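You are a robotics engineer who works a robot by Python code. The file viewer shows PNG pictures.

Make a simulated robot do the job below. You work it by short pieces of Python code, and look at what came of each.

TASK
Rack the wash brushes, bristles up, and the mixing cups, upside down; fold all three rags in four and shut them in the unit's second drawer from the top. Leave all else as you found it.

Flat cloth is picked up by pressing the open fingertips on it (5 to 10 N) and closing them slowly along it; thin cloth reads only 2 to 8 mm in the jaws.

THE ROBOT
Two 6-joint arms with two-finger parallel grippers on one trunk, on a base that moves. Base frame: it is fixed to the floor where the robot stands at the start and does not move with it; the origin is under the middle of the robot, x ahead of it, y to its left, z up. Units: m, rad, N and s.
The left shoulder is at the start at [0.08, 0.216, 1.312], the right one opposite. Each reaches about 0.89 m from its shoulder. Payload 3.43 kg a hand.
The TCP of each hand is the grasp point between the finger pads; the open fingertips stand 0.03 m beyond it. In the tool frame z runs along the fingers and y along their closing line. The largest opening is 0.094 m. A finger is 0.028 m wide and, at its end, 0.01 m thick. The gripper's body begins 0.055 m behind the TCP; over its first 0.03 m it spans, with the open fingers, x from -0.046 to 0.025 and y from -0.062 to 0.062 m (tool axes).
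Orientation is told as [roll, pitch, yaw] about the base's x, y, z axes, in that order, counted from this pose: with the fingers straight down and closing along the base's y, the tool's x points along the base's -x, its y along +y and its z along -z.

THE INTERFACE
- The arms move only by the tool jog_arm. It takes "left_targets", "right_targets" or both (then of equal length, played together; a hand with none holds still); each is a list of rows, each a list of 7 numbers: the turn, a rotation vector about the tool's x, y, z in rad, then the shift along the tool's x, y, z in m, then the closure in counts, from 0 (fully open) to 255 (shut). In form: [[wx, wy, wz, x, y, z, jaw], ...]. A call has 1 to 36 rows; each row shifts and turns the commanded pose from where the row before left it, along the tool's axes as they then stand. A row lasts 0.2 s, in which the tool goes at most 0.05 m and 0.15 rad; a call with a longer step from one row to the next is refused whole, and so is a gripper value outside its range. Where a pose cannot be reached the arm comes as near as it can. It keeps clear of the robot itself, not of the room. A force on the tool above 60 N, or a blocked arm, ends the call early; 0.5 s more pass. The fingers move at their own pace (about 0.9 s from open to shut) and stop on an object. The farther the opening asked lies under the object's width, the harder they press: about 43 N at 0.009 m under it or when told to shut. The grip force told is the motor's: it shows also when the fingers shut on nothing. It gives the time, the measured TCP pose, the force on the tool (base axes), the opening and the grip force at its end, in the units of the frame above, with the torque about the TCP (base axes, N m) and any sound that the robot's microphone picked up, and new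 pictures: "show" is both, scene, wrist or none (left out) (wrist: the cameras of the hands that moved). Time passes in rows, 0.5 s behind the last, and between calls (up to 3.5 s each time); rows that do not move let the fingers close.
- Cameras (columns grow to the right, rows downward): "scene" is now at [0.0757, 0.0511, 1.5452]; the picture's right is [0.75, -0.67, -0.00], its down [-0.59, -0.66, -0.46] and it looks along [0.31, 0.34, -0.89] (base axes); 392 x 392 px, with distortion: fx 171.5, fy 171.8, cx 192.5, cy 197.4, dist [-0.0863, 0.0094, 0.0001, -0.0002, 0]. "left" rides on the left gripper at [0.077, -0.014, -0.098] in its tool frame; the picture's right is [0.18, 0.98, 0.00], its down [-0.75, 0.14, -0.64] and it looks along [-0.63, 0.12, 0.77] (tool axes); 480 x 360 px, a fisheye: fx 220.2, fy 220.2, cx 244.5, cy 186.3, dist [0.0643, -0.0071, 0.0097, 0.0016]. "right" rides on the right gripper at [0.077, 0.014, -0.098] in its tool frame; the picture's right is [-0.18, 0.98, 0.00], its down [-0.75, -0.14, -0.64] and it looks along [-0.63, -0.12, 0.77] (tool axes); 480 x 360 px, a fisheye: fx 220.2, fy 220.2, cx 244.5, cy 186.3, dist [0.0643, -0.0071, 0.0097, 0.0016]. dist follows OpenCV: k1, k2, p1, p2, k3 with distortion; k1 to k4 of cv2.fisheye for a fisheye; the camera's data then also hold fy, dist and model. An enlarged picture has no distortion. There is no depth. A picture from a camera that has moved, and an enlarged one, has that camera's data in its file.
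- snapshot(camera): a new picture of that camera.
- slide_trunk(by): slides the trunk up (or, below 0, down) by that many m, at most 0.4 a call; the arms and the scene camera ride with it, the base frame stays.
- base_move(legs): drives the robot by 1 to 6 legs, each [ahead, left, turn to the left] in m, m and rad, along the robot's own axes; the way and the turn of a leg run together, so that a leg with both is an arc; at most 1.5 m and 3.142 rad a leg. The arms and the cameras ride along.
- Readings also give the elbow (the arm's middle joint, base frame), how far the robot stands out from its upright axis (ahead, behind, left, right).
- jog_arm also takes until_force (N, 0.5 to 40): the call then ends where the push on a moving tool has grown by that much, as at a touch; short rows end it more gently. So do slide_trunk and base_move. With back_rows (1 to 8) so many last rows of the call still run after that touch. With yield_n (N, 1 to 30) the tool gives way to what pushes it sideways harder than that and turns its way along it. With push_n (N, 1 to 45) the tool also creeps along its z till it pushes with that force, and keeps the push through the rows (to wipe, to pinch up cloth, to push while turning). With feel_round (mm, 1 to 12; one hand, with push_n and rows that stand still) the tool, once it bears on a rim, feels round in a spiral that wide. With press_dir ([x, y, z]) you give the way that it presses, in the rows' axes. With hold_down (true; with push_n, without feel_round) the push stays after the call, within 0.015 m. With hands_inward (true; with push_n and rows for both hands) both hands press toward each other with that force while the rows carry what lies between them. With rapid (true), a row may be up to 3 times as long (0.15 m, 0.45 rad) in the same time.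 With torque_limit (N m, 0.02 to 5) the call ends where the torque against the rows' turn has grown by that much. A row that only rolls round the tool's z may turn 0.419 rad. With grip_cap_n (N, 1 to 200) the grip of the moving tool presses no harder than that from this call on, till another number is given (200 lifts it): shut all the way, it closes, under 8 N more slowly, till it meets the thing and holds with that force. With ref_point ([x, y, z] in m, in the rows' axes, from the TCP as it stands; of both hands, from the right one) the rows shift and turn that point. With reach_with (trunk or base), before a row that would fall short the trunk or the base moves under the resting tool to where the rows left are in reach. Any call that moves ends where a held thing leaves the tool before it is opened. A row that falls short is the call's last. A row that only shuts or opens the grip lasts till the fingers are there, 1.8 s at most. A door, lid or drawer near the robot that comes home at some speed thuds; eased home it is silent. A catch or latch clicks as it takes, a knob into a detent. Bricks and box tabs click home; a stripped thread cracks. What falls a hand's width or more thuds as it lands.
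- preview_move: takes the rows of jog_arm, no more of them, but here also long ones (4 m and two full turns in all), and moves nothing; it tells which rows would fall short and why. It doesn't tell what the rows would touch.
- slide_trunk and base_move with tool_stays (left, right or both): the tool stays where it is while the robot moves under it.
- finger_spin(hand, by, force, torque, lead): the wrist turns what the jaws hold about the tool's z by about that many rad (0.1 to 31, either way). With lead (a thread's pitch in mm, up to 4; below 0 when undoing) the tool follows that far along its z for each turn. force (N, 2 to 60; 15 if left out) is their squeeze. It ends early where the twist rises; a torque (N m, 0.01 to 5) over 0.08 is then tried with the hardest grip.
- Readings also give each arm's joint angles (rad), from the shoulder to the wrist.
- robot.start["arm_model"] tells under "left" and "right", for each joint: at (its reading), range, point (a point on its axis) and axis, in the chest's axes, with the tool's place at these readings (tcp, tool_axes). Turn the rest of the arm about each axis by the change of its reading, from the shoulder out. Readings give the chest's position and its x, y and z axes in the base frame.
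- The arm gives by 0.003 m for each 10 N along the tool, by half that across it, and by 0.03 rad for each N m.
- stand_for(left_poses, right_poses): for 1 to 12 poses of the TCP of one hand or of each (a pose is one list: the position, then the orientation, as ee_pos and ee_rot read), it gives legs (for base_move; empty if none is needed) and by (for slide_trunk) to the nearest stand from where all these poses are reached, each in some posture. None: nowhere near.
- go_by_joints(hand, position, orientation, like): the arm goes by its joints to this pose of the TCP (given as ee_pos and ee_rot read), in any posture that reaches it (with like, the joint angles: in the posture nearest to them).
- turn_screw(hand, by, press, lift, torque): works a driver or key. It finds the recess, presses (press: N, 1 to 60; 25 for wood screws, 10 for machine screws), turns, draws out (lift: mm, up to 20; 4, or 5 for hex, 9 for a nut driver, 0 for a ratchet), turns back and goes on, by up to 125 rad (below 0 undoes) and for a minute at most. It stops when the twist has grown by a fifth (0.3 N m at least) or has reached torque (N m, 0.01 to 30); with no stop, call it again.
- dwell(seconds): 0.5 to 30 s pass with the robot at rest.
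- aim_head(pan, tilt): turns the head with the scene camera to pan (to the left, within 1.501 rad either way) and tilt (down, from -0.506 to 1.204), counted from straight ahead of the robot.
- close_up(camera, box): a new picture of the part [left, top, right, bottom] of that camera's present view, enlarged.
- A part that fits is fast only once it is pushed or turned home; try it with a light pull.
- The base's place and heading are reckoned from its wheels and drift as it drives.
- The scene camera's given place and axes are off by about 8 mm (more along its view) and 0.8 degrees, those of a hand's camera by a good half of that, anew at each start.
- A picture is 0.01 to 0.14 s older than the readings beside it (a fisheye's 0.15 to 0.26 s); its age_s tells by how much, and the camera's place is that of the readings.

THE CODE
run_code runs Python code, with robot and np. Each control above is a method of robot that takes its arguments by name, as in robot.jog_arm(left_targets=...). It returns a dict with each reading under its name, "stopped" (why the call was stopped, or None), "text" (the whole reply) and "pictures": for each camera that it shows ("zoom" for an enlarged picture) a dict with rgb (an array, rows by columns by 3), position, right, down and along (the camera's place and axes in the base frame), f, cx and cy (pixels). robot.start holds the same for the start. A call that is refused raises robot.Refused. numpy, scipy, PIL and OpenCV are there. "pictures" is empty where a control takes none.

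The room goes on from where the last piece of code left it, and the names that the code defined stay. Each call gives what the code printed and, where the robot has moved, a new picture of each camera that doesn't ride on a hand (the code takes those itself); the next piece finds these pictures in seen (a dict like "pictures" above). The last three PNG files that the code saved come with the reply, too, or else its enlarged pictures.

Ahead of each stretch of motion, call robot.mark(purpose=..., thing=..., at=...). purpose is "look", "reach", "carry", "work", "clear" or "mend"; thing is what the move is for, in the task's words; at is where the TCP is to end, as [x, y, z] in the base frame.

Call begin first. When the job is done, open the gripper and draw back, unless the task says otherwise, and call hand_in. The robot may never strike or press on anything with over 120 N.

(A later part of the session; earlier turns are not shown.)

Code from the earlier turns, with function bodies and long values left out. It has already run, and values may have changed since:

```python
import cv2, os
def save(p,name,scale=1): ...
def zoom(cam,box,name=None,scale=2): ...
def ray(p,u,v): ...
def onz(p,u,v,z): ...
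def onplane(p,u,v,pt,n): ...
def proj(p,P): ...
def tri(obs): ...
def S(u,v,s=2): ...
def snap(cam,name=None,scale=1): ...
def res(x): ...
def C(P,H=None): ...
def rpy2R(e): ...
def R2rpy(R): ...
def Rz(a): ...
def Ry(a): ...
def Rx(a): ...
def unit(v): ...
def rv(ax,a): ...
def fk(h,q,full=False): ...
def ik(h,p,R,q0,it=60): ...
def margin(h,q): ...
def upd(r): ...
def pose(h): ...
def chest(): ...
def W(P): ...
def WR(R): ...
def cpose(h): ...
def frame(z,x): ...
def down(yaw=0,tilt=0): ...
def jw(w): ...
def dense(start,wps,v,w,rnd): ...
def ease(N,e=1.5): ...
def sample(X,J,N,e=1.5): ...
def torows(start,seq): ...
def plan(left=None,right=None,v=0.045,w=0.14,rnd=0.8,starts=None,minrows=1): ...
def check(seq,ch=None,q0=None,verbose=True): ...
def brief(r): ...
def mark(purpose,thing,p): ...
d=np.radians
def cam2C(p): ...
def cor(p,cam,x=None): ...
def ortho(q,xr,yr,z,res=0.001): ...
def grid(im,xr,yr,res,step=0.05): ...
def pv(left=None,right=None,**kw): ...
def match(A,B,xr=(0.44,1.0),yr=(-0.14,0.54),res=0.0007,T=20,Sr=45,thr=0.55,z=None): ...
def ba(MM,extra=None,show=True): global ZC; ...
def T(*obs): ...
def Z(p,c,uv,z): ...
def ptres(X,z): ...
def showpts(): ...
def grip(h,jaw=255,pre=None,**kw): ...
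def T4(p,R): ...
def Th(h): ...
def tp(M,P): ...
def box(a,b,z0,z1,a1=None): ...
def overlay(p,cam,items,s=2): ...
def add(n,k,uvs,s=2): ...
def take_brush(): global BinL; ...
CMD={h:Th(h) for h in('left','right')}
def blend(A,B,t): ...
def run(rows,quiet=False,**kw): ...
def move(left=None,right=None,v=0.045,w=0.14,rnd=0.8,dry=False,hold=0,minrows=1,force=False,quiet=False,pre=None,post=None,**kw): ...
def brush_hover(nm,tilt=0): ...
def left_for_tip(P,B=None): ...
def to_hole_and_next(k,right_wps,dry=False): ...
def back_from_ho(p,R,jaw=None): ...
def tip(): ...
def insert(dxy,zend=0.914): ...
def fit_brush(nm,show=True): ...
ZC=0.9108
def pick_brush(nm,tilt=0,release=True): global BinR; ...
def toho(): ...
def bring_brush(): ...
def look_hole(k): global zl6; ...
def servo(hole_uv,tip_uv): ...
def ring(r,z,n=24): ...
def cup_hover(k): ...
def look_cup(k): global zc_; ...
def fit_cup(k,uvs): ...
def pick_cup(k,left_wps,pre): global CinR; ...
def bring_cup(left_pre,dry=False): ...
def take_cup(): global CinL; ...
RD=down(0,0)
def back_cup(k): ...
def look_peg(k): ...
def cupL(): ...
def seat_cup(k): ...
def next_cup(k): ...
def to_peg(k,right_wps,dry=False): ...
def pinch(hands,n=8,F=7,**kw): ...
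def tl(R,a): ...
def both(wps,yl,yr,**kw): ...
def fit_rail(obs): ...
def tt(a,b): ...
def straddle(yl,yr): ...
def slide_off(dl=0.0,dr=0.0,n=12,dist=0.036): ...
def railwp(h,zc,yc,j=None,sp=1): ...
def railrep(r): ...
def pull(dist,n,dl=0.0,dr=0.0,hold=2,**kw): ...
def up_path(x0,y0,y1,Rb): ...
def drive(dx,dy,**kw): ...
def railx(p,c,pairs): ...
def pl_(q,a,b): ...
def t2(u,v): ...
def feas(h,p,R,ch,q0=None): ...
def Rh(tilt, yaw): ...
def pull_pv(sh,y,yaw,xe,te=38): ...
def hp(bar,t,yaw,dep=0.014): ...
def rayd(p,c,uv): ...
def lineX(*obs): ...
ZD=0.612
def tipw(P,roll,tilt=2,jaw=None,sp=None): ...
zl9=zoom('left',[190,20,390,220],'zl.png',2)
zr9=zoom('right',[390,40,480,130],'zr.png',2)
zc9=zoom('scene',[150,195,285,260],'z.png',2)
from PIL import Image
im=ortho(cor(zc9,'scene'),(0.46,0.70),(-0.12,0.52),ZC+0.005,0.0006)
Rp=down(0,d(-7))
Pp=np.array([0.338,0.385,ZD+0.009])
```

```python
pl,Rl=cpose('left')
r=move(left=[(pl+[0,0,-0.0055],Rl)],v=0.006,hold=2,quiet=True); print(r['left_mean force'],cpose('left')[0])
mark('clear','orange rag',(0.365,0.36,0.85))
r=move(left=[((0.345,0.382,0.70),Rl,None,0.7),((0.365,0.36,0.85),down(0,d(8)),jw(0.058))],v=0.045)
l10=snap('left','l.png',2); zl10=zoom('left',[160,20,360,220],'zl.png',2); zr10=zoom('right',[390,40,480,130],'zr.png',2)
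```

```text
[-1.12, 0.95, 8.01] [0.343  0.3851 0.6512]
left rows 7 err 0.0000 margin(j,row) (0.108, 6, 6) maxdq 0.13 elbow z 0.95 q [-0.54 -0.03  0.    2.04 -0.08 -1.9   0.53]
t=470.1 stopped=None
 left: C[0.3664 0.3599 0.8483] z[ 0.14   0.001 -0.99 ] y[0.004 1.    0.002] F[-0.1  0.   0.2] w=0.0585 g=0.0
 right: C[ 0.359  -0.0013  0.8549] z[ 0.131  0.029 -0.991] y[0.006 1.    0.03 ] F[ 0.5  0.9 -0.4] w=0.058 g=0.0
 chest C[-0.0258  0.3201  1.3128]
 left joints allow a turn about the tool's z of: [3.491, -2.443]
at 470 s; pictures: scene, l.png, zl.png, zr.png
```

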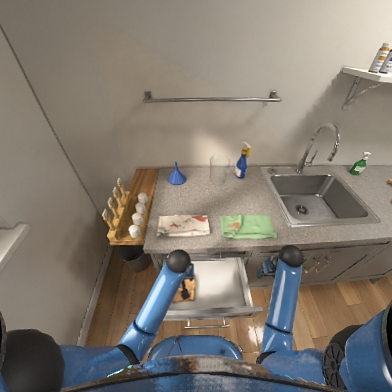

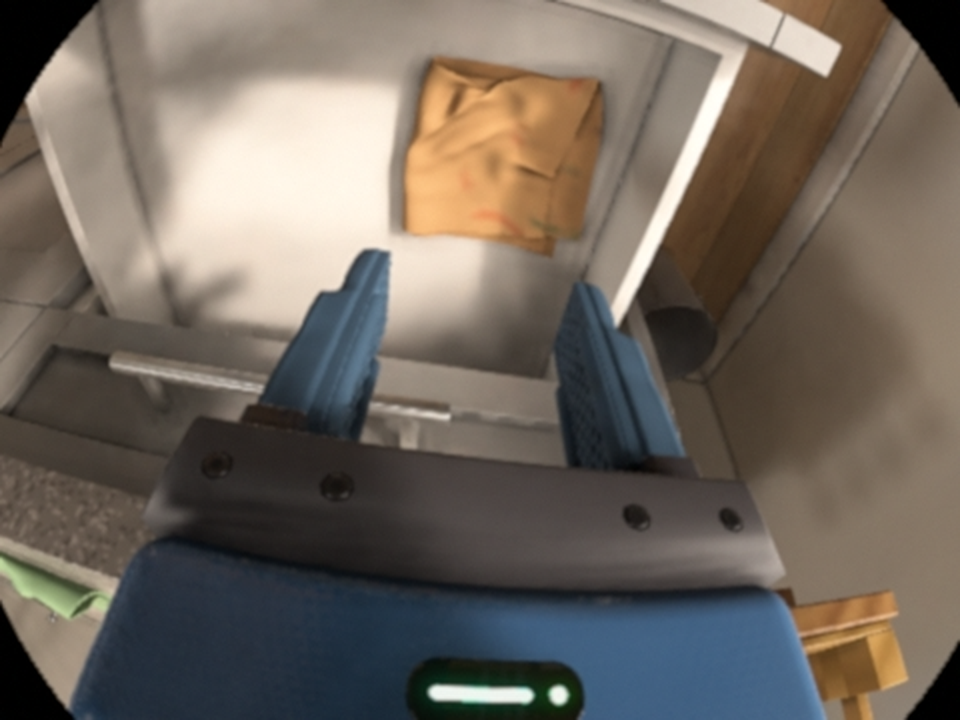

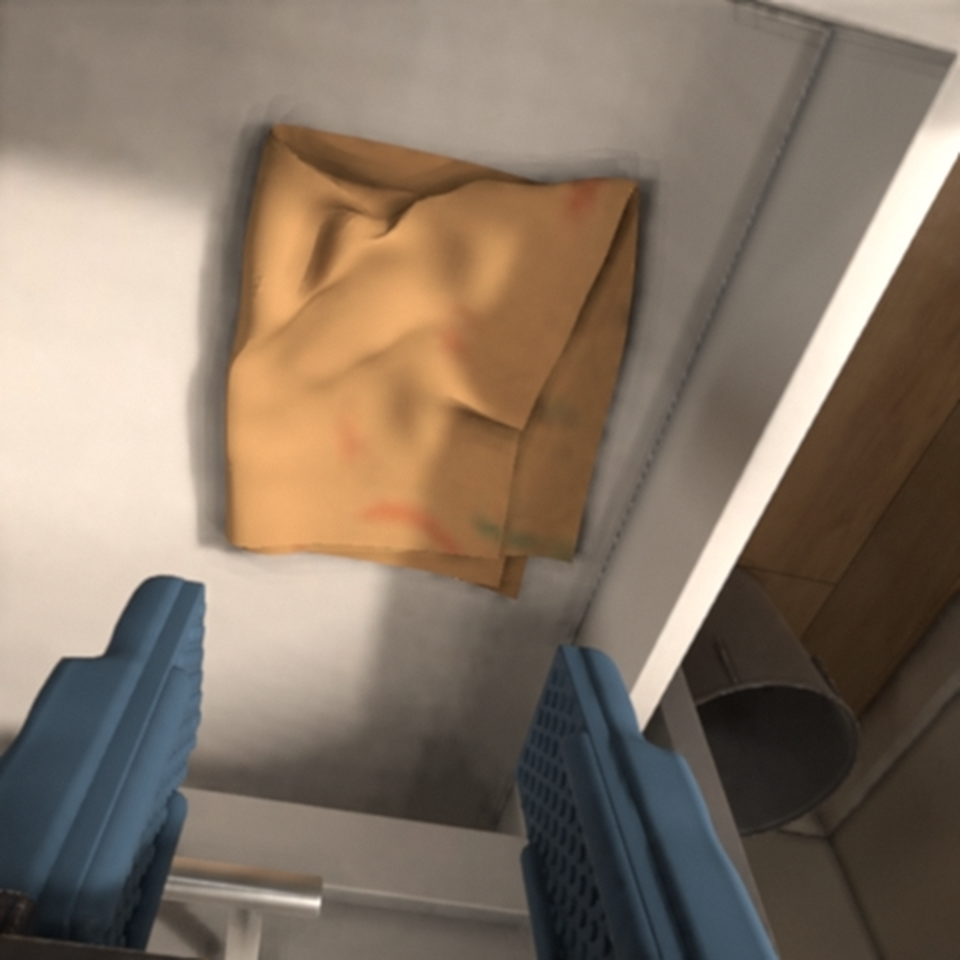

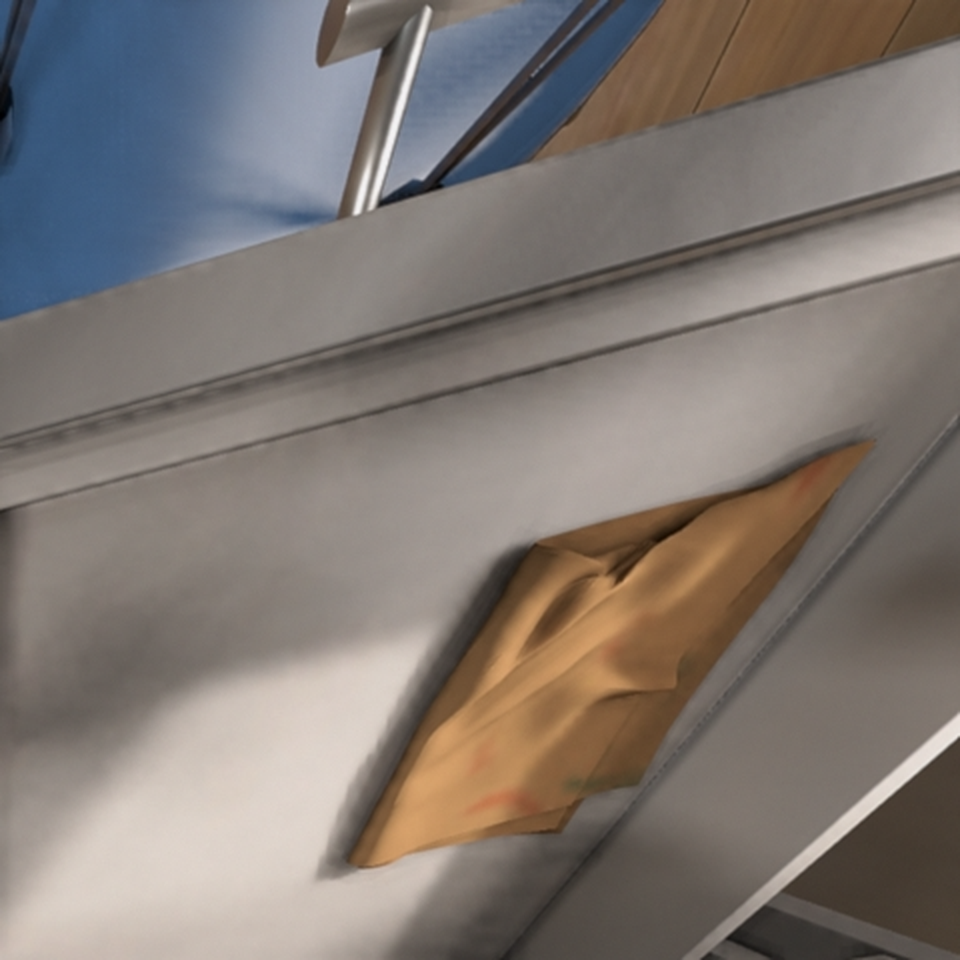

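```python
PW=np.array([0.581,0.357,0.956]); PG=np.array([0.563,0.051,0.956]); RG=down(d(-3.5),0)
mark('reach','white and green rags',PW)
r=upd(robot.slide_trunk(by=0.135)); brief(r)
for h in CMD: CMD[h]=Th(h)
Lw=[((0.50,0.358,0.995),down(0,d(4))),(PW+[0,0,0.022],RD)]
Rw=[((0.49,0.035,0.995),down(d(-2),d(4))),(PG+[0,0,0.022],RG)]
r=move(left=Lw,right=Rw,v=0.045)
l11=snap('left','l.png',2); r11=snap('right','r.png',2)
a=ortho(cor(l11,'left'),(0.47,0.69),(0.20,0.52),ZC+0.004,0.0005); b=ortho(cor(r11,'right'),(0.47,0.69),(-0.11,0.21),ZC+0.004,0.0005)
for im,P,y1 in ((a,PW,0.52),(b,PG,0.21)):
    cv2.drawMarker(im,(int((y1-P[1])/0.0005),int((0.69-P[0])/0.0005)),(255,0,0),cv2.MARKER_CROSS,20,1)
Image.fromarray(np.hstack([a,b])).save('o.png')
```

```text
t=472.2 stopped=None
 left: C[0.3652 0.3594 0.9814] z[ 0.138  0.001 -0.99 ] y[0.001 1.    0.001] F[-0.5 -0.5  0.1] w=0.0585 g=0.0
 right: C[0.3582 0.0012 0.9869] z[ 0.131  0.029 -0.991] y[0.006 1.    0.03 ] F[-0.3  0.1 -0.1] w=0.058 g=0.2
 chest C[-0.0276  0.3205  1.4477]
left rows 7 err 0.0000 margin(j,row) (0.106, 6, 1) maxdq 0.21 elbow z 1.09 q [-0.31  0.6   0.    1.13  0.   -1.73  0.33]
right rows 7 err 0.0000 margin(j,row) (0.08, 6, 1) maxdq 0.18 elbow z 1.08 q [ 0.08  0.48  0.    1.33 -0.   -1.81 -0.04]
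t=474.1 stopped=None
 left: C[0.582  0.3585 0.9774] z[ 0.    -0.002 -1.   ] y[-0.004  1.    -0.002] F[ 0.6  0.1 -0.3] w=0.0585 g=0.2
 right: C[0.5619 0.0479 0.9805] z[-0.001 -0.003 -1.   ] y[ 0.07   0.998 -0.003] F[-0.2 -0.6  0.5] w=0.058 g=0.1
 chest C[-0.0273  0.3206  1.4477]
 left joints allow a turn about the tool's z of: [3.316, -2.618]
 right joints allow a turn about the tool's z of: [2.967, -2.967]
at 474 s; pictures: scene, l.png, r.png, o.png
```

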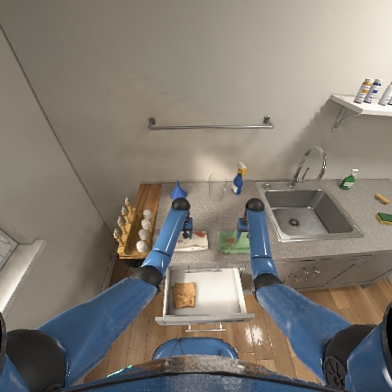

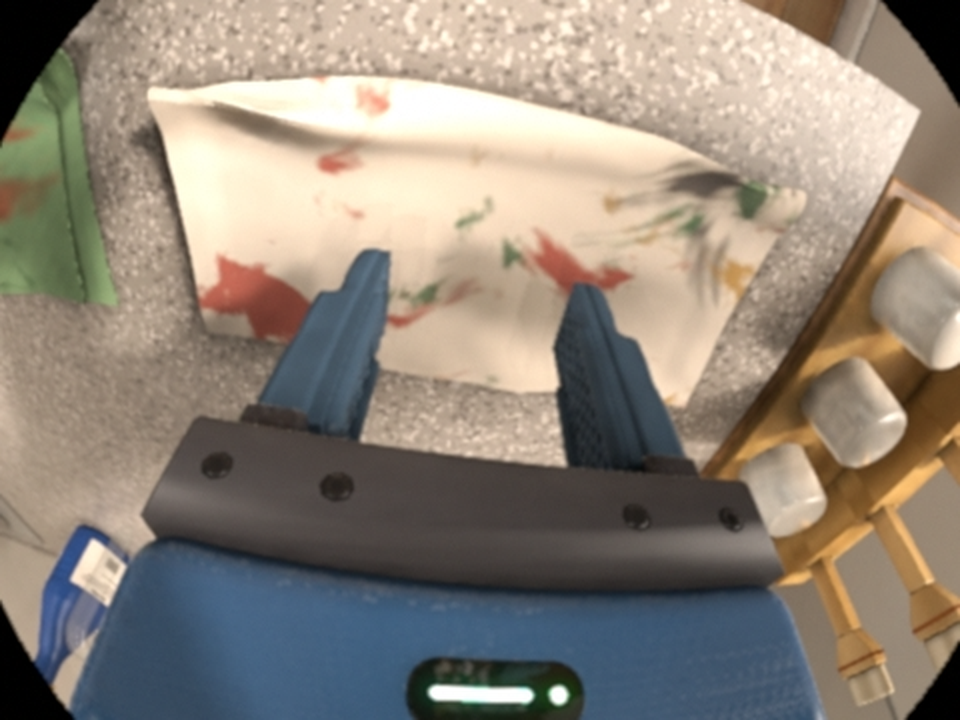

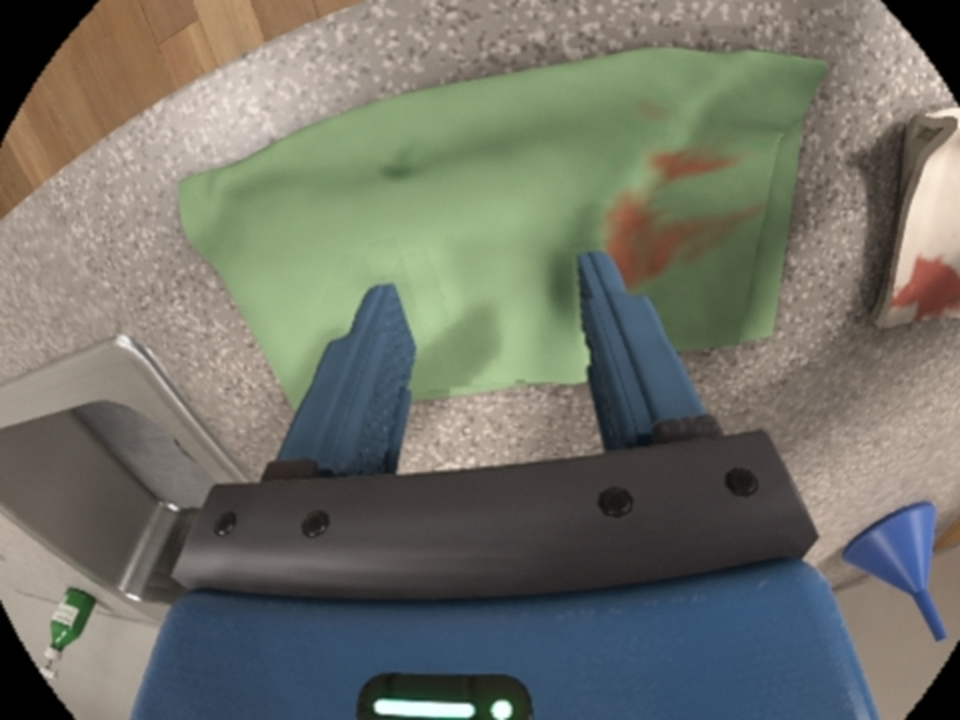

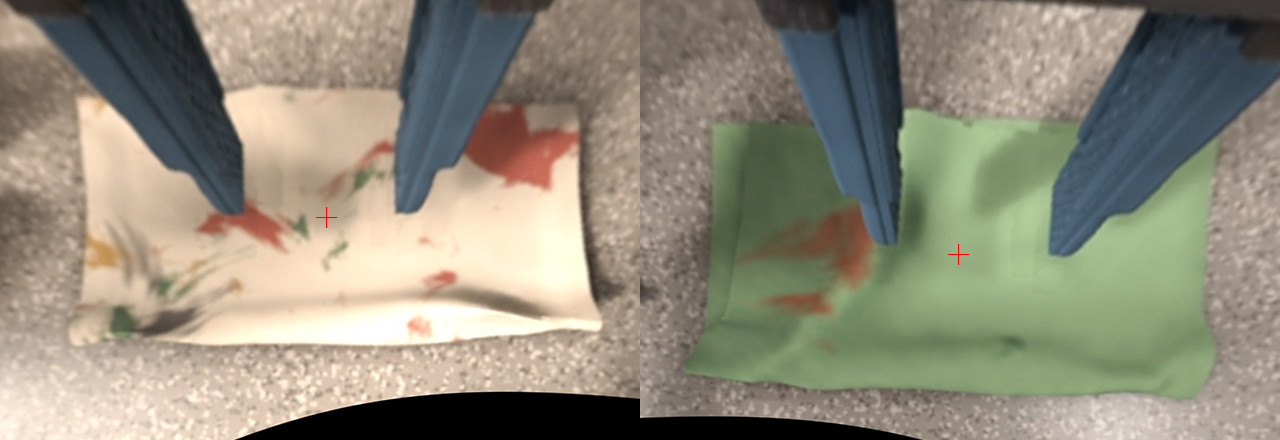

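```python
PW=np.array([0.579,0.3555,0.951]); PG=np.array([0.561,0.053,0.951])
r=move(left=[(PW,RD)],right=[(PG,RG)],v=0.02,quiet=True)
mark('work','white and green rags, second fold',PW+[0,0,0.11])
r=pinch(['left','right'],n=9,F=8)
l12=snap('left','l.png',2); r12=snap('right','r.png',2); z12=zoom('scene',[155,195,275,275],'z.png',2)
```

```text
t=479.3 stopped=None
 left: C[0.5794 0.3544 0.9468] z[ 0.009 -0.004 -1.   ] y[-0.002  1.    -0.004] F[0.1 1.8 8.4] w=0.009 g=42.7
 right: C[0.5603 0.0518 0.9427] z[ 0.005 -0.005 -1.   ] y[ 0.066  0.998 -0.005] F[ 0.4 -0.8  7.6] w=0.007 g=33.1
 chest C[-0.0287  0.3211  1.4465]
 left_mean force: [-0.12, 0.27, 6.71]
 right_mean force: [-0.11, -0.08, 6.26]
 left joints allow a turn about the tool's z of: [3.316, -2.618]
 right joints allow a turn about the tool's z of: [2.967, -2.967]
at 479 s; pictures: scene, l.png, r.png, z.png
```

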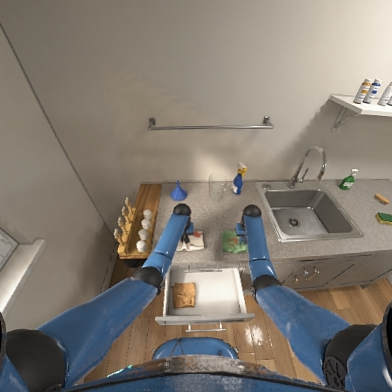

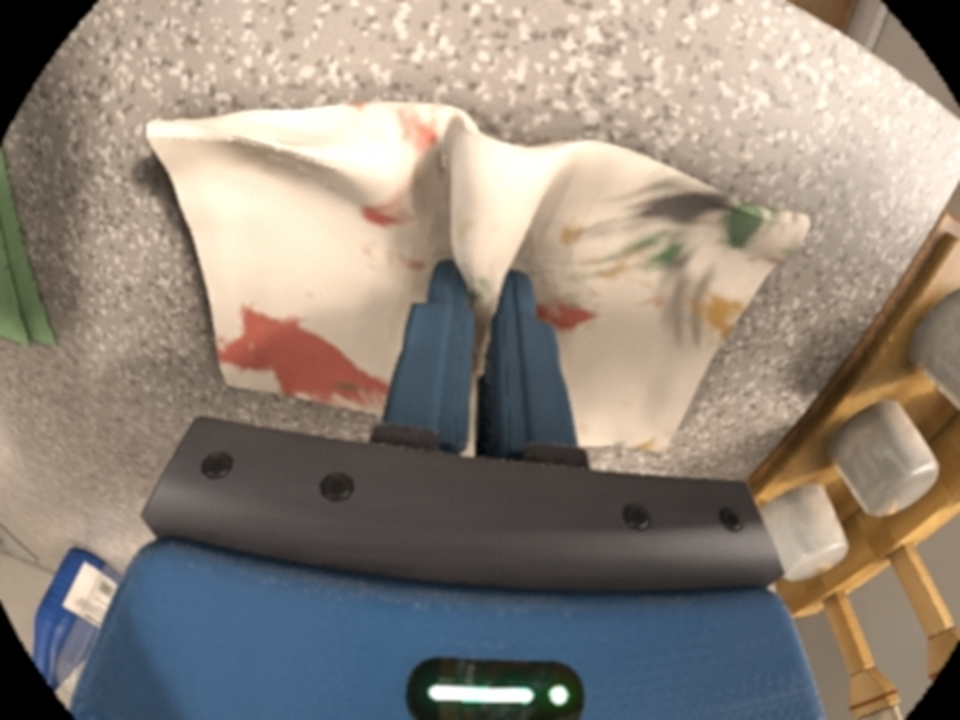

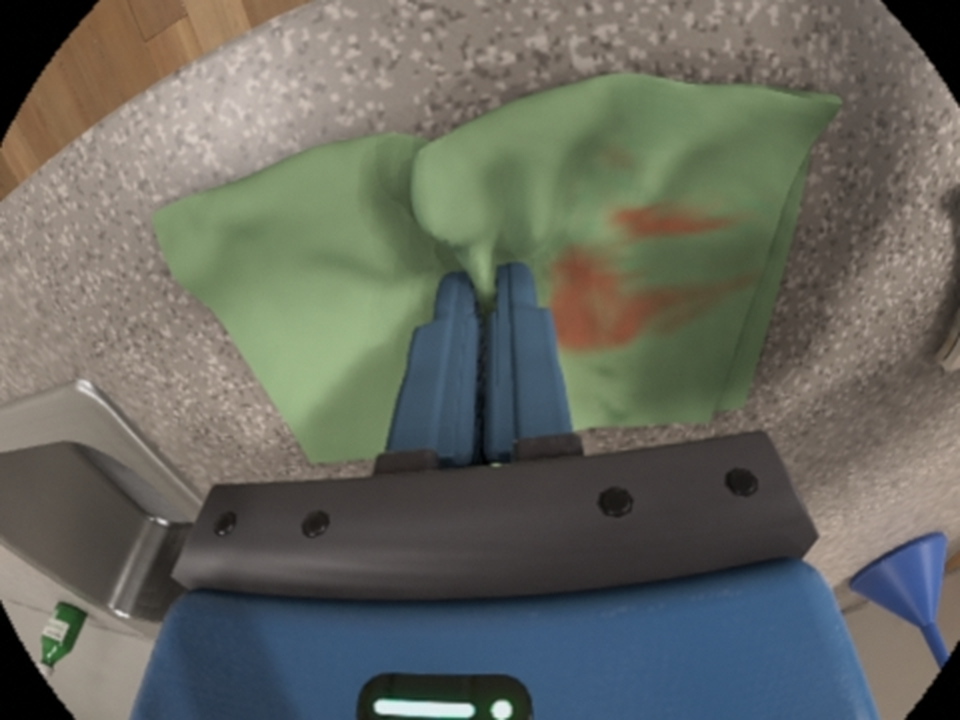

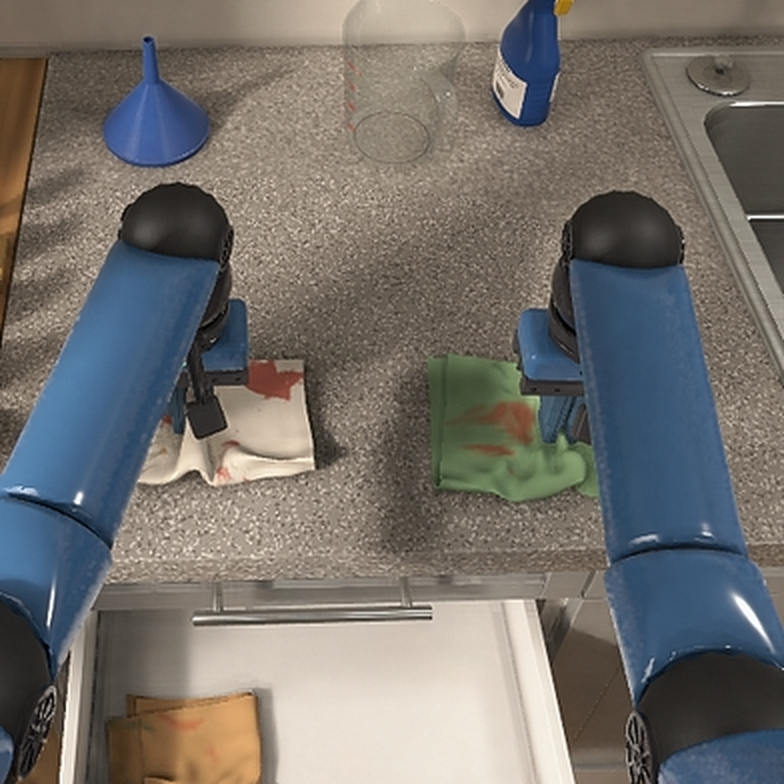

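```python
for h in CMD: CMD[h]=Th(h)
pl,Rl=cpose('left'); pr,Rr=cpose('right')
r=move(left=[(pl+[0,0,0.02],RD,None,0.5),((0.575,0.3555,1.068),down(0,d(3)))],right=[(pr+[0,0,0.02],RG,None,0.5),((0.557,0.053,1.068),down(d(-2),d(3)))],v=0.022)
l13=snap('left','l.png',2); r13=snap('right','r.png',2); z13=zoom('scene',[155,195,275,275],'z.png',2)
```

```text
left rows 8 err 0.0001 margin(j,row) (0.043, 6, 7) maxdq 0.07 elbow z 1.17 q [-0.32  0.6   0.    1.41 -0.02 -1.96  0.33]
right rows 8 err 0.0109 margin(j,row) (0.0, 6, 6) maxdq 0.06 elbow z 1.14 q [ 0.08  0.5   0.    1.58  0.   -2.01 -0.06]
right hand would fall short: row 8 (row 8: joint 5 at its end (1 is at the shoulder); short by 0.006 m and 0.0 rad; the last pose is in reach with the trunk moved by 0.05 m; with reach_with the robot looks for a place from which the rows are in reach)
Traceback (most recent call last):
  File "code125", line 3, in <module>
    r=move(left=[(pl+[0,0,0.02],RD,None,0.5),((0.575,0.3555,1.068),down(0,d(3)))],right=[(pr+[0,0,0.02],RG,None,0.5),((0.557,0.053,1.068),down(d(-2),d(3)))],v=0.022)
  File "code29", line 30, in move
    if not force and ('short' in t or any(ck[h][1]>0.008 for h in ck)): raise RuntimeError('out of reach')
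                                                                        ^^^^^^^^^^^^^^^^^^^^^^^^^^^^^^^^^^
RuntimeError: out of reach
at 479 s; pictures: scene
```

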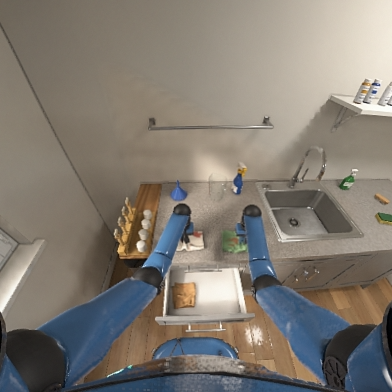

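```python
r=move(left=[(pl+[0,0,0.02],RD,None,0.5),((0.575,0.3555,1.068),down(0,d(5)))],right=[(pr+[0,0,0.02],RG,None,0.5),((0.557,0.053,1.068),down(d(-2),d(8)))],v=0.022)
l13=snap('left','l.png',2); r13=snap('right','r.png',2); z13=zoom('scene',[155,195,275,275],'z.png',2)
```

```text
left rows 8 err 0.0000 margin(j,row) (0.063, 6, 7) maxdq 0.07 elbow z 1.16 q [-0.33  0.59  0.    1.44 -0.03 -1.94  0.33]
right rows 8 err 0.0001 margin(j,row) (0.031, 6, 7) maxdq 0.07 elbow z 1.14 q [ 0.08  0.46  0.    1.66  0.01 -1.98 -0.06]
t=481.4 stopped=None
 left: C[0.5772 0.3576 1.0627] z[ 0.074  0.001 -0.997] y[-0.003  1.     0.001] F[ 0.5 -1.3  0. ] w=0.0086 g=42.6
 right: C[0.5593 0.0529 1.0609] z[ 0.132 -0.002 -0.991] y[0.037 0.999 0.003] F[ 0.5  0.2 -1.4] w=0.0062 g=31.1
 chest C[-0.0257  0.3207  1.4455]
 left joints allow a turn about the tool's z of: [3.316, -2.618]
 right joints allow a turn about the tool's z of: [2.967, -2.793]
at 482 s; pictures: scene, l.png, r.png, z.png
```

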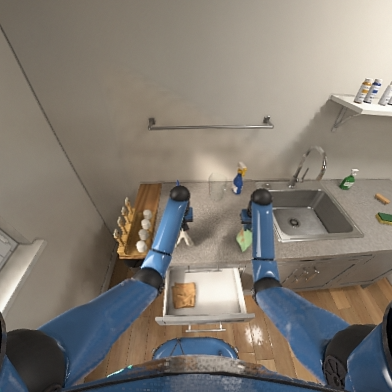

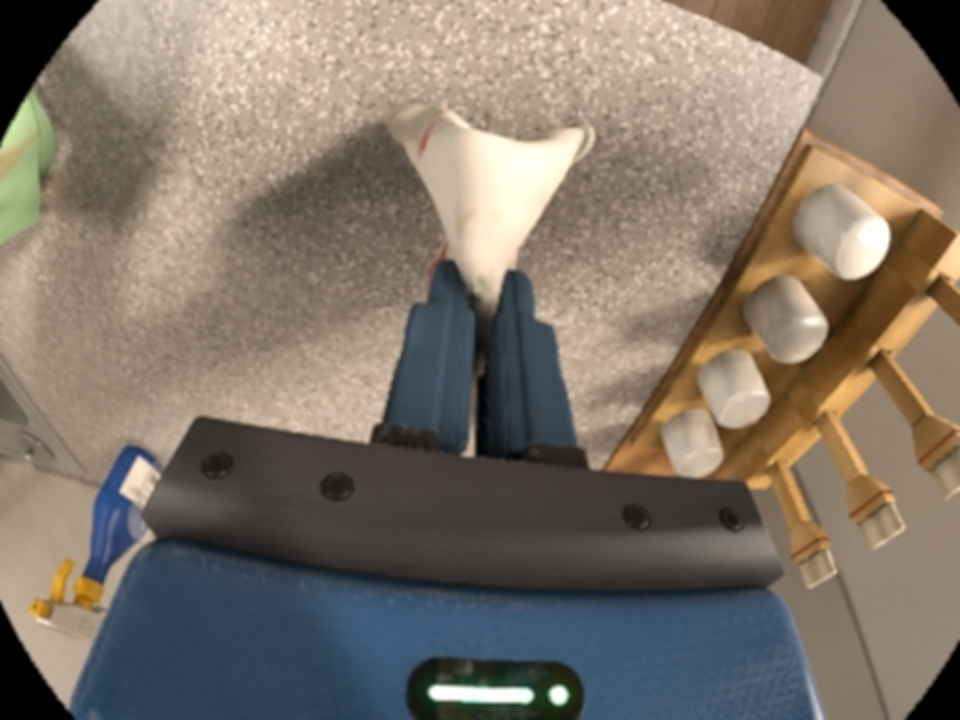

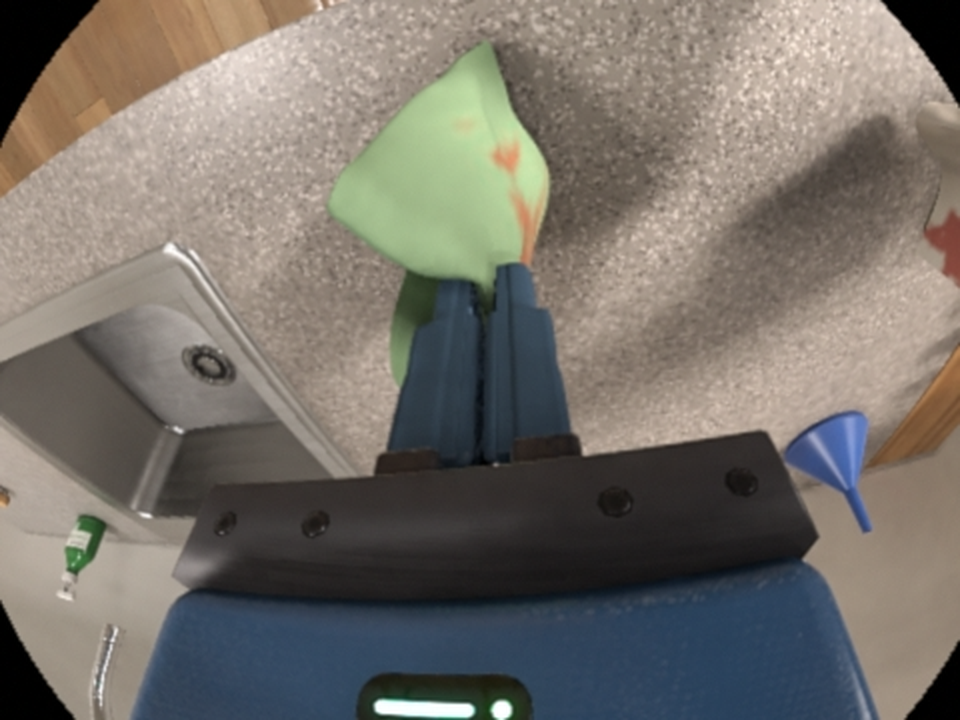

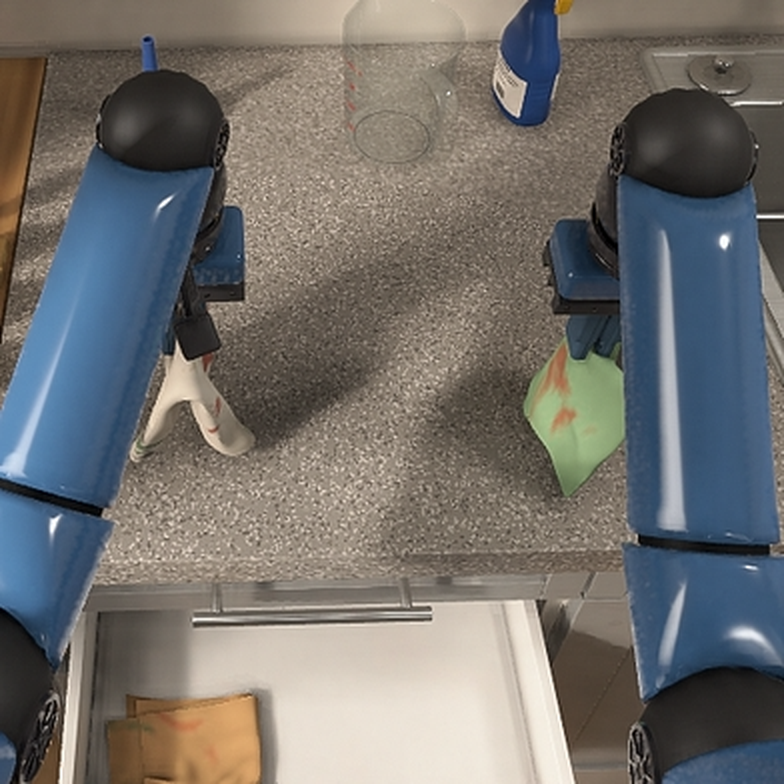

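```python
za=zoom('left',[0,20,70,160],'a.png',2); zb=zoom('scene',[222,215,272,265],'b.png',2); zc=zoom('right',[140,0,340,200],'c.png',2)
print('near corner',T((r13,'right',(488,42)),(z13,'scene',(567,496))))
print('red spot',T((r13,'right',(506,157)),(z13,'scene',(562,420))))
```

```text
near corner (array([0.4931, 0.0672, 0.934 ]), array([1.4, 1.4]))
red spot (array([0.5371, 0.0662, 0.9692]), array([0.1, 0.1]))
at 484 s; pictures: a.png, b.png, c.png
```

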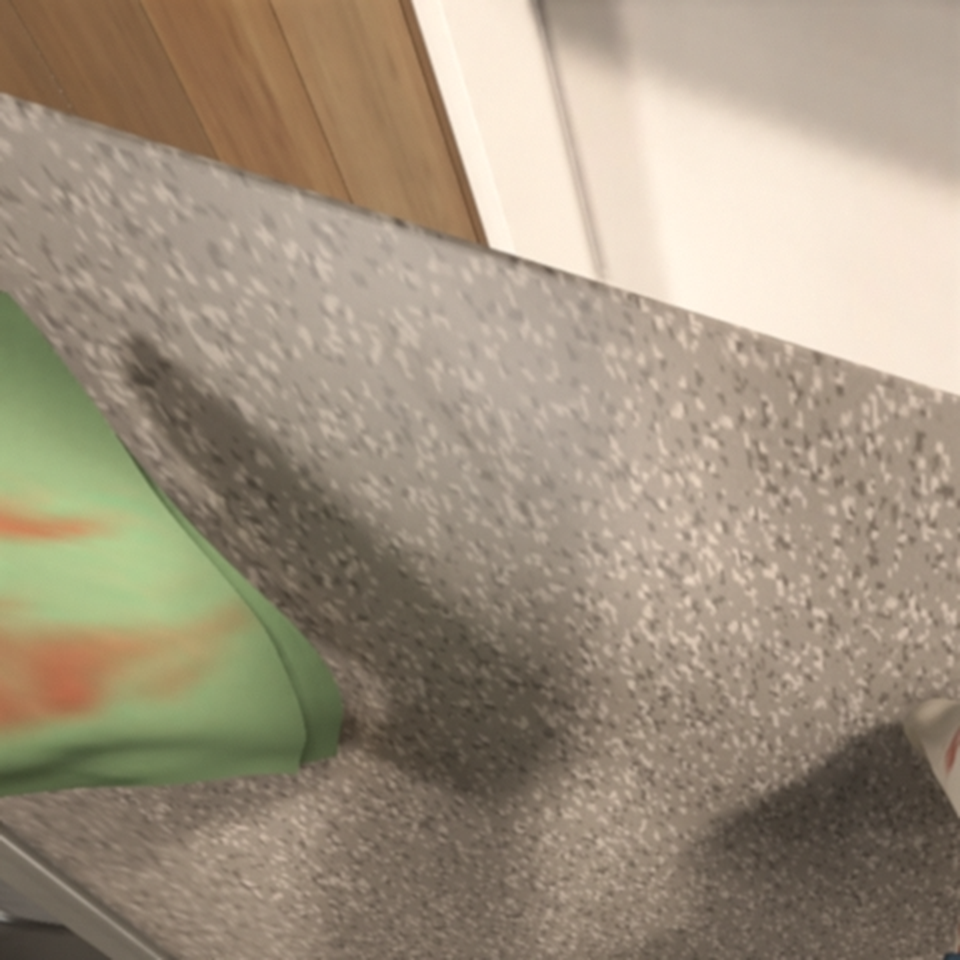

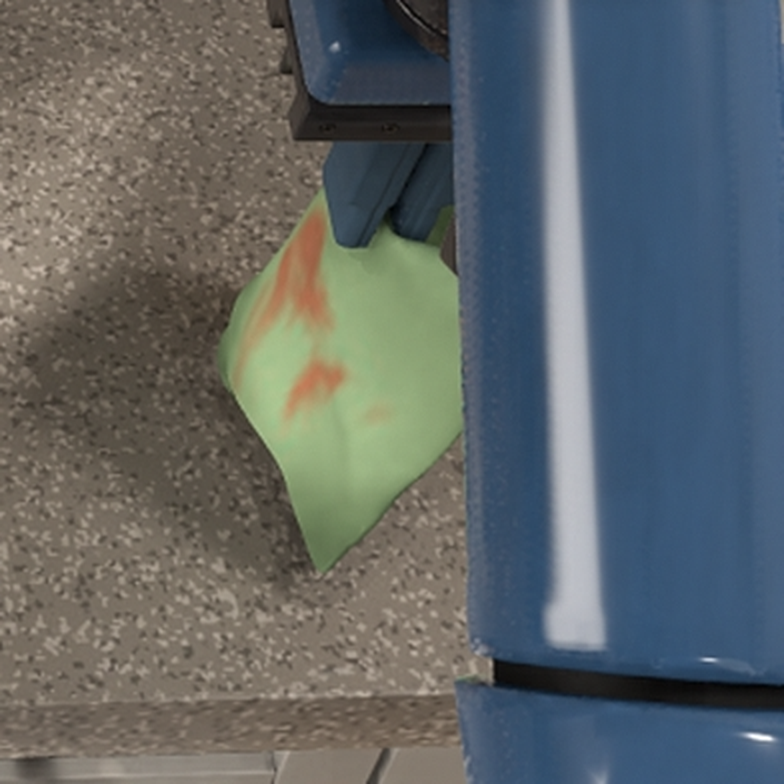

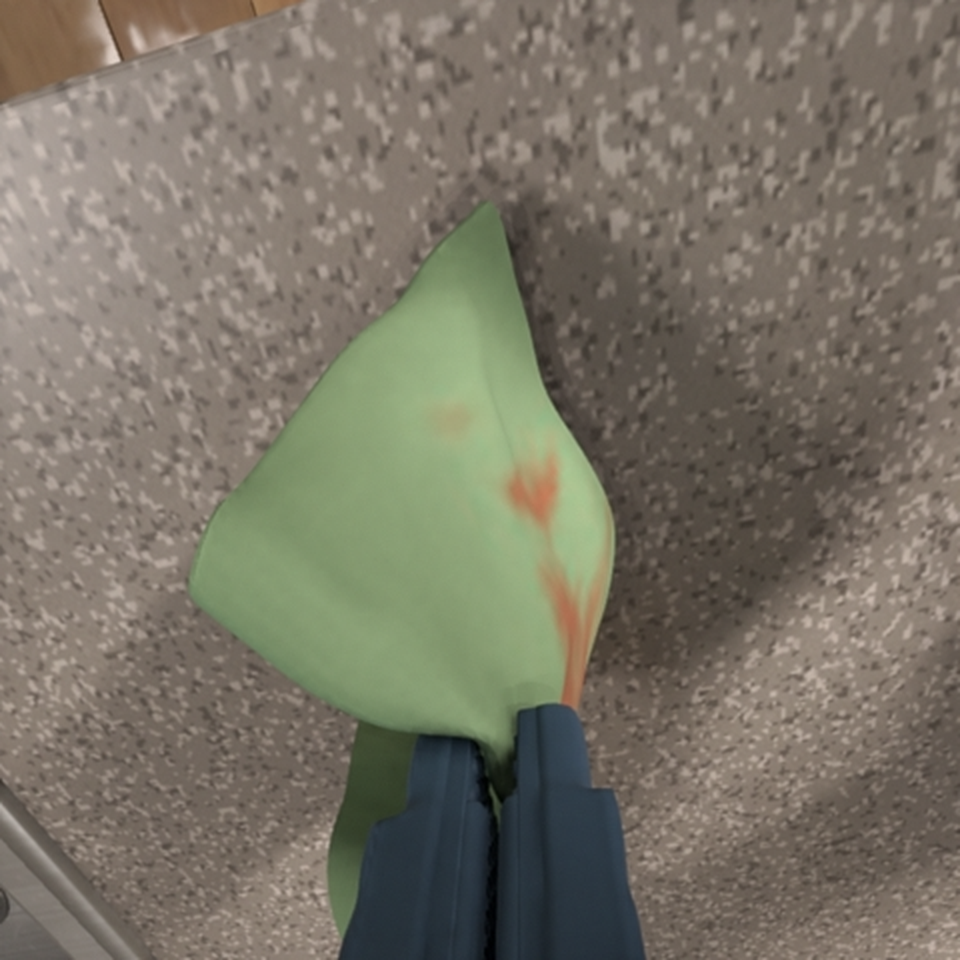

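```python
for h in CMD: CMD[h]=Th(h)
Lw=[((0.40,0.27,1.064),down(0,d(11))),((0.37,0.21,1.03),down(0,d(8)))]
Rw=[((0.40,-0.01,1.064),down(0,d(14))),((0.365,-0.045,1.03),down(0,d(11)))]
mark('carry','white and green rags, to the second drawer',(0.37,0.21,0.895))
r=move(left=Lw,right=Rw,v=0.032)
z14=zoom('scene',[155,215,285,345],'z.png',2); l14=snap('left','l.png',2); r14=snap('right','r.png',2)
```

```text
left rows 10 err 0.0179 margin(j,row) (0.0, 6, 2) maxdq 0.11 elbow z 1.11 q [-0.83  0.28  0.    1.81 -0.12 -1.99  0.8 ]
right rows 10 err 0.0130 margin(j,row) (0.0, 6, 2) maxdq 0.10 elbow z 1.08 q [ 0.48 -0.02  0.    2.19  0.1  -2.   -0.44]
left hand would fall short: row 4, 5 (row 4: joint 5 at its end (1 is at the shoulder); short by 0.011 m and 0.0 rad; another posture of the arm reaches the last pose; with reach_with the robot looks for a place from which the rows are in reach)
right hand would fall short: row 4 (row 4: joint 5 at its end (1 is at the shoulder); short by 0.01 m and 0.0 rad; another posture of the arm reaches the last pose; with reach_with the robot looks for a place from which the rows are in reach)
Traceback (most recent call last):
  File "code128", line 5, in <module>
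    r=move(left=Lw,right=Rw,v=0.032)
  File "code29", line 30, in move
    if not force and ('short' in t or any(ck[h][1]>0.008 for h in ck)): raise RuntimeError('out of reach')
                                                                        ^^^^^^^^^^^^^^^^^^^^^^^^^^^^^^^^^^
RuntimeError: out of reach
at 484 s; pictures: scene
```

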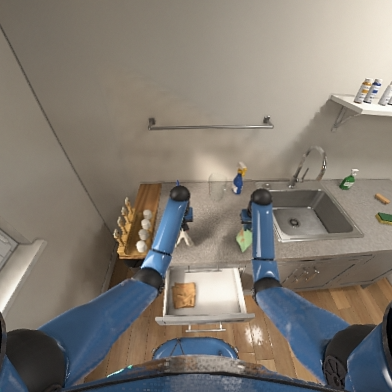

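```python
Lw=[((0.50,0.32,1.06),down(0,d(12))),((0.405,0.265,1.06),down(0,d(15))),((0.37,0.21,1.025),down(0,d(9)))]
Rw=[((0.49,0.025,1.06),down(0,d(14))),((0.40,-0.01,1.06),down(0,d(17))),((0.365,-0.045,1.025),down(0,d(12)))]
r=move(left=Lw,right=Rw,v=0.032)
z14=zoom('scene',[155,215,285,345],'z.png',2); l14=snap('left','l.png',2); r14=snap('right','r.png',2)
```

```text
left rows 10 err 0.0000 margin(j,row) (0.016, 6, 6) maxdq 0.13 elbow z 1.10 q [-0.84  0.27  0.    1.8  -0.13 -1.97  0.8 ]
right rows 10 err 0.0000 margin(j,row) (0.031, 6, 5) maxdq 0.12 elbow z 1.08 q [ 0.48 -0.03  0.    2.19  0.11 -1.97 -0.45]
t=486.6 stopped=None
 left: C[0.3697 0.2117 1.0247] z[ 0.16   0.003 -0.987] y[0.003 1.    0.003] F[ 0.1  0.1 -0.1] w=0.0086 g=43.1
 right: C[ 0.3643 -0.0475  1.025 ] z[ 0.216  0.004 -0.976] y[-0.002  1.     0.004] F[-0.1 -0.7 -0.1] w=0.0062 g=31.3
 chest C[-0.0259  0.3211  1.4456]
 left joints allow a turn about the tool's z of: [3.665, -2.094]
 right joints allow a turn about the tool's z of: [3.316, -2.443]
at 487 s; pictures: scene, z.png, l.png, r.png
```

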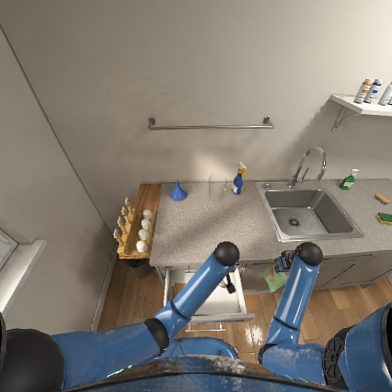

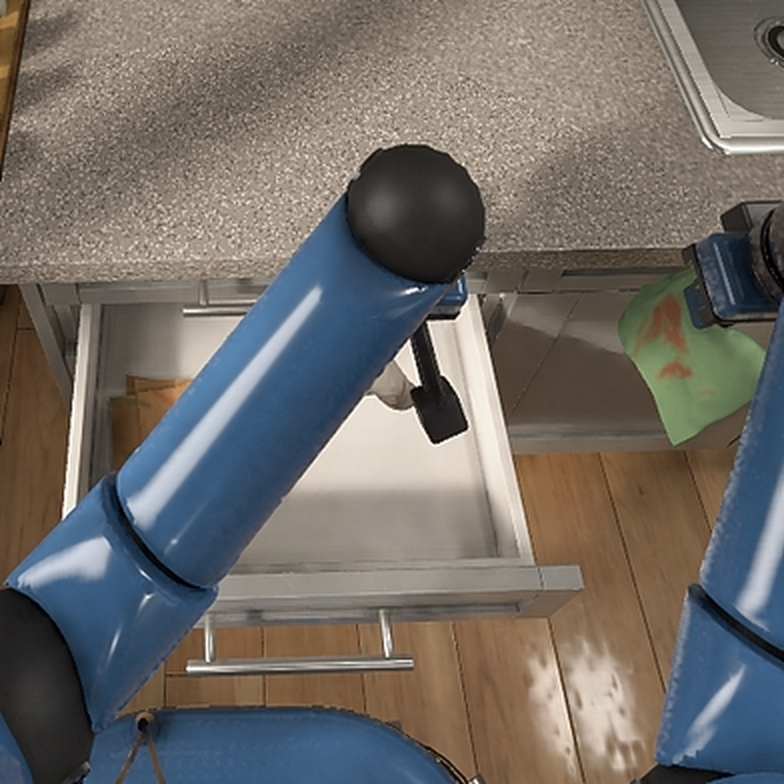

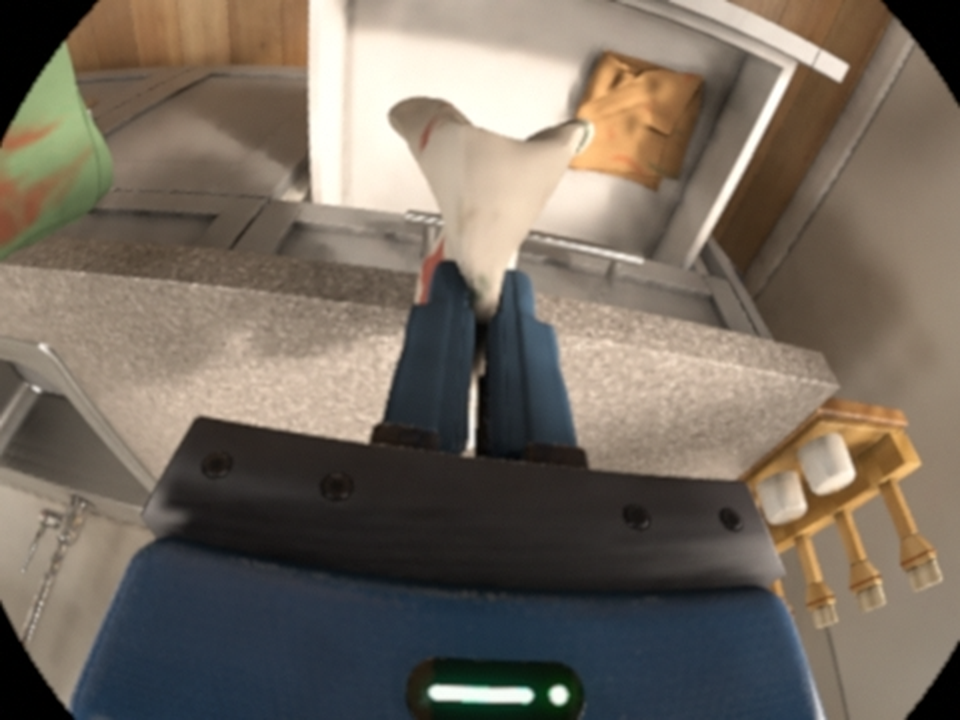

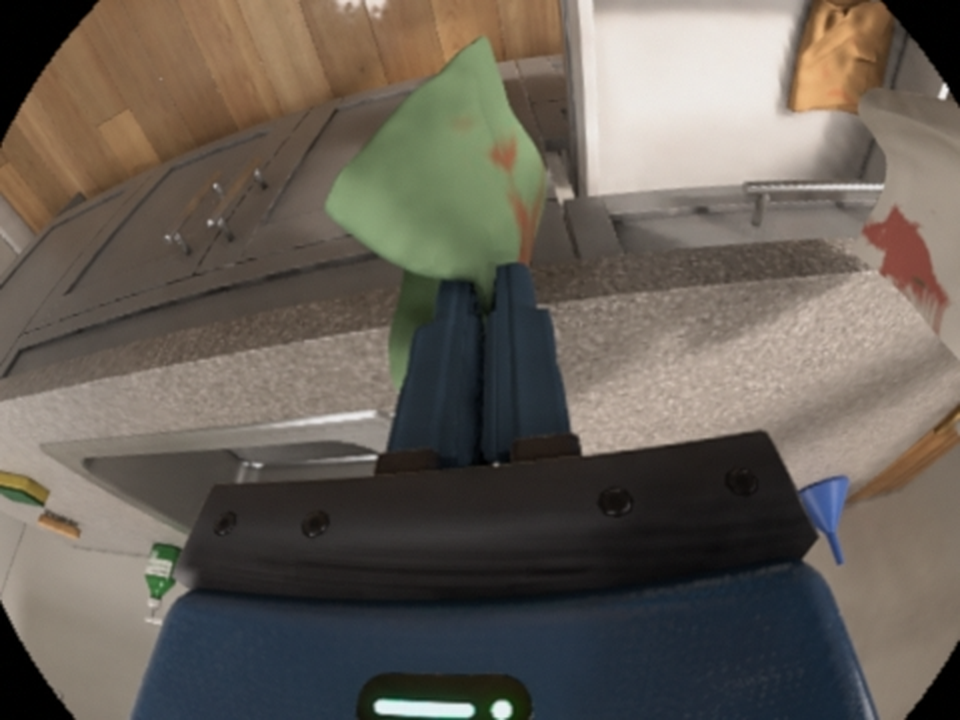

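```python
r=upd(robot.slide_trunk(by=-0.135)); brief(r)
for h in CMD: CMD[h]=Th(h)
z15=zoom('scene',[165,235,295,365],'z.png',2); l15=snap('left','l.png',2); r15=snap('right',None,2); zr15=zoom('right',[390,20,480,200],'zr.png',2)
```

```text
t=490.7 stopped=None
 left: C[0.3699 0.2109 0.8899] z[ 0.162  0.004 -0.987] y[0.002 1.    0.004] F[-0.4  0.3 -0.2] w=0.0086 g=42.6
 right: C[ 0.3644 -0.0481  0.8909] z[ 0.218  0.004 -0.976] y[-0.002  1.     0.004] F[-0.2 -0.3 -0.6] w=0.0062 g=31.6
 chest C[-0.0264  0.3204  1.3116]
at 492 s; pictures: scene, z.png, l.png, zr.png
```

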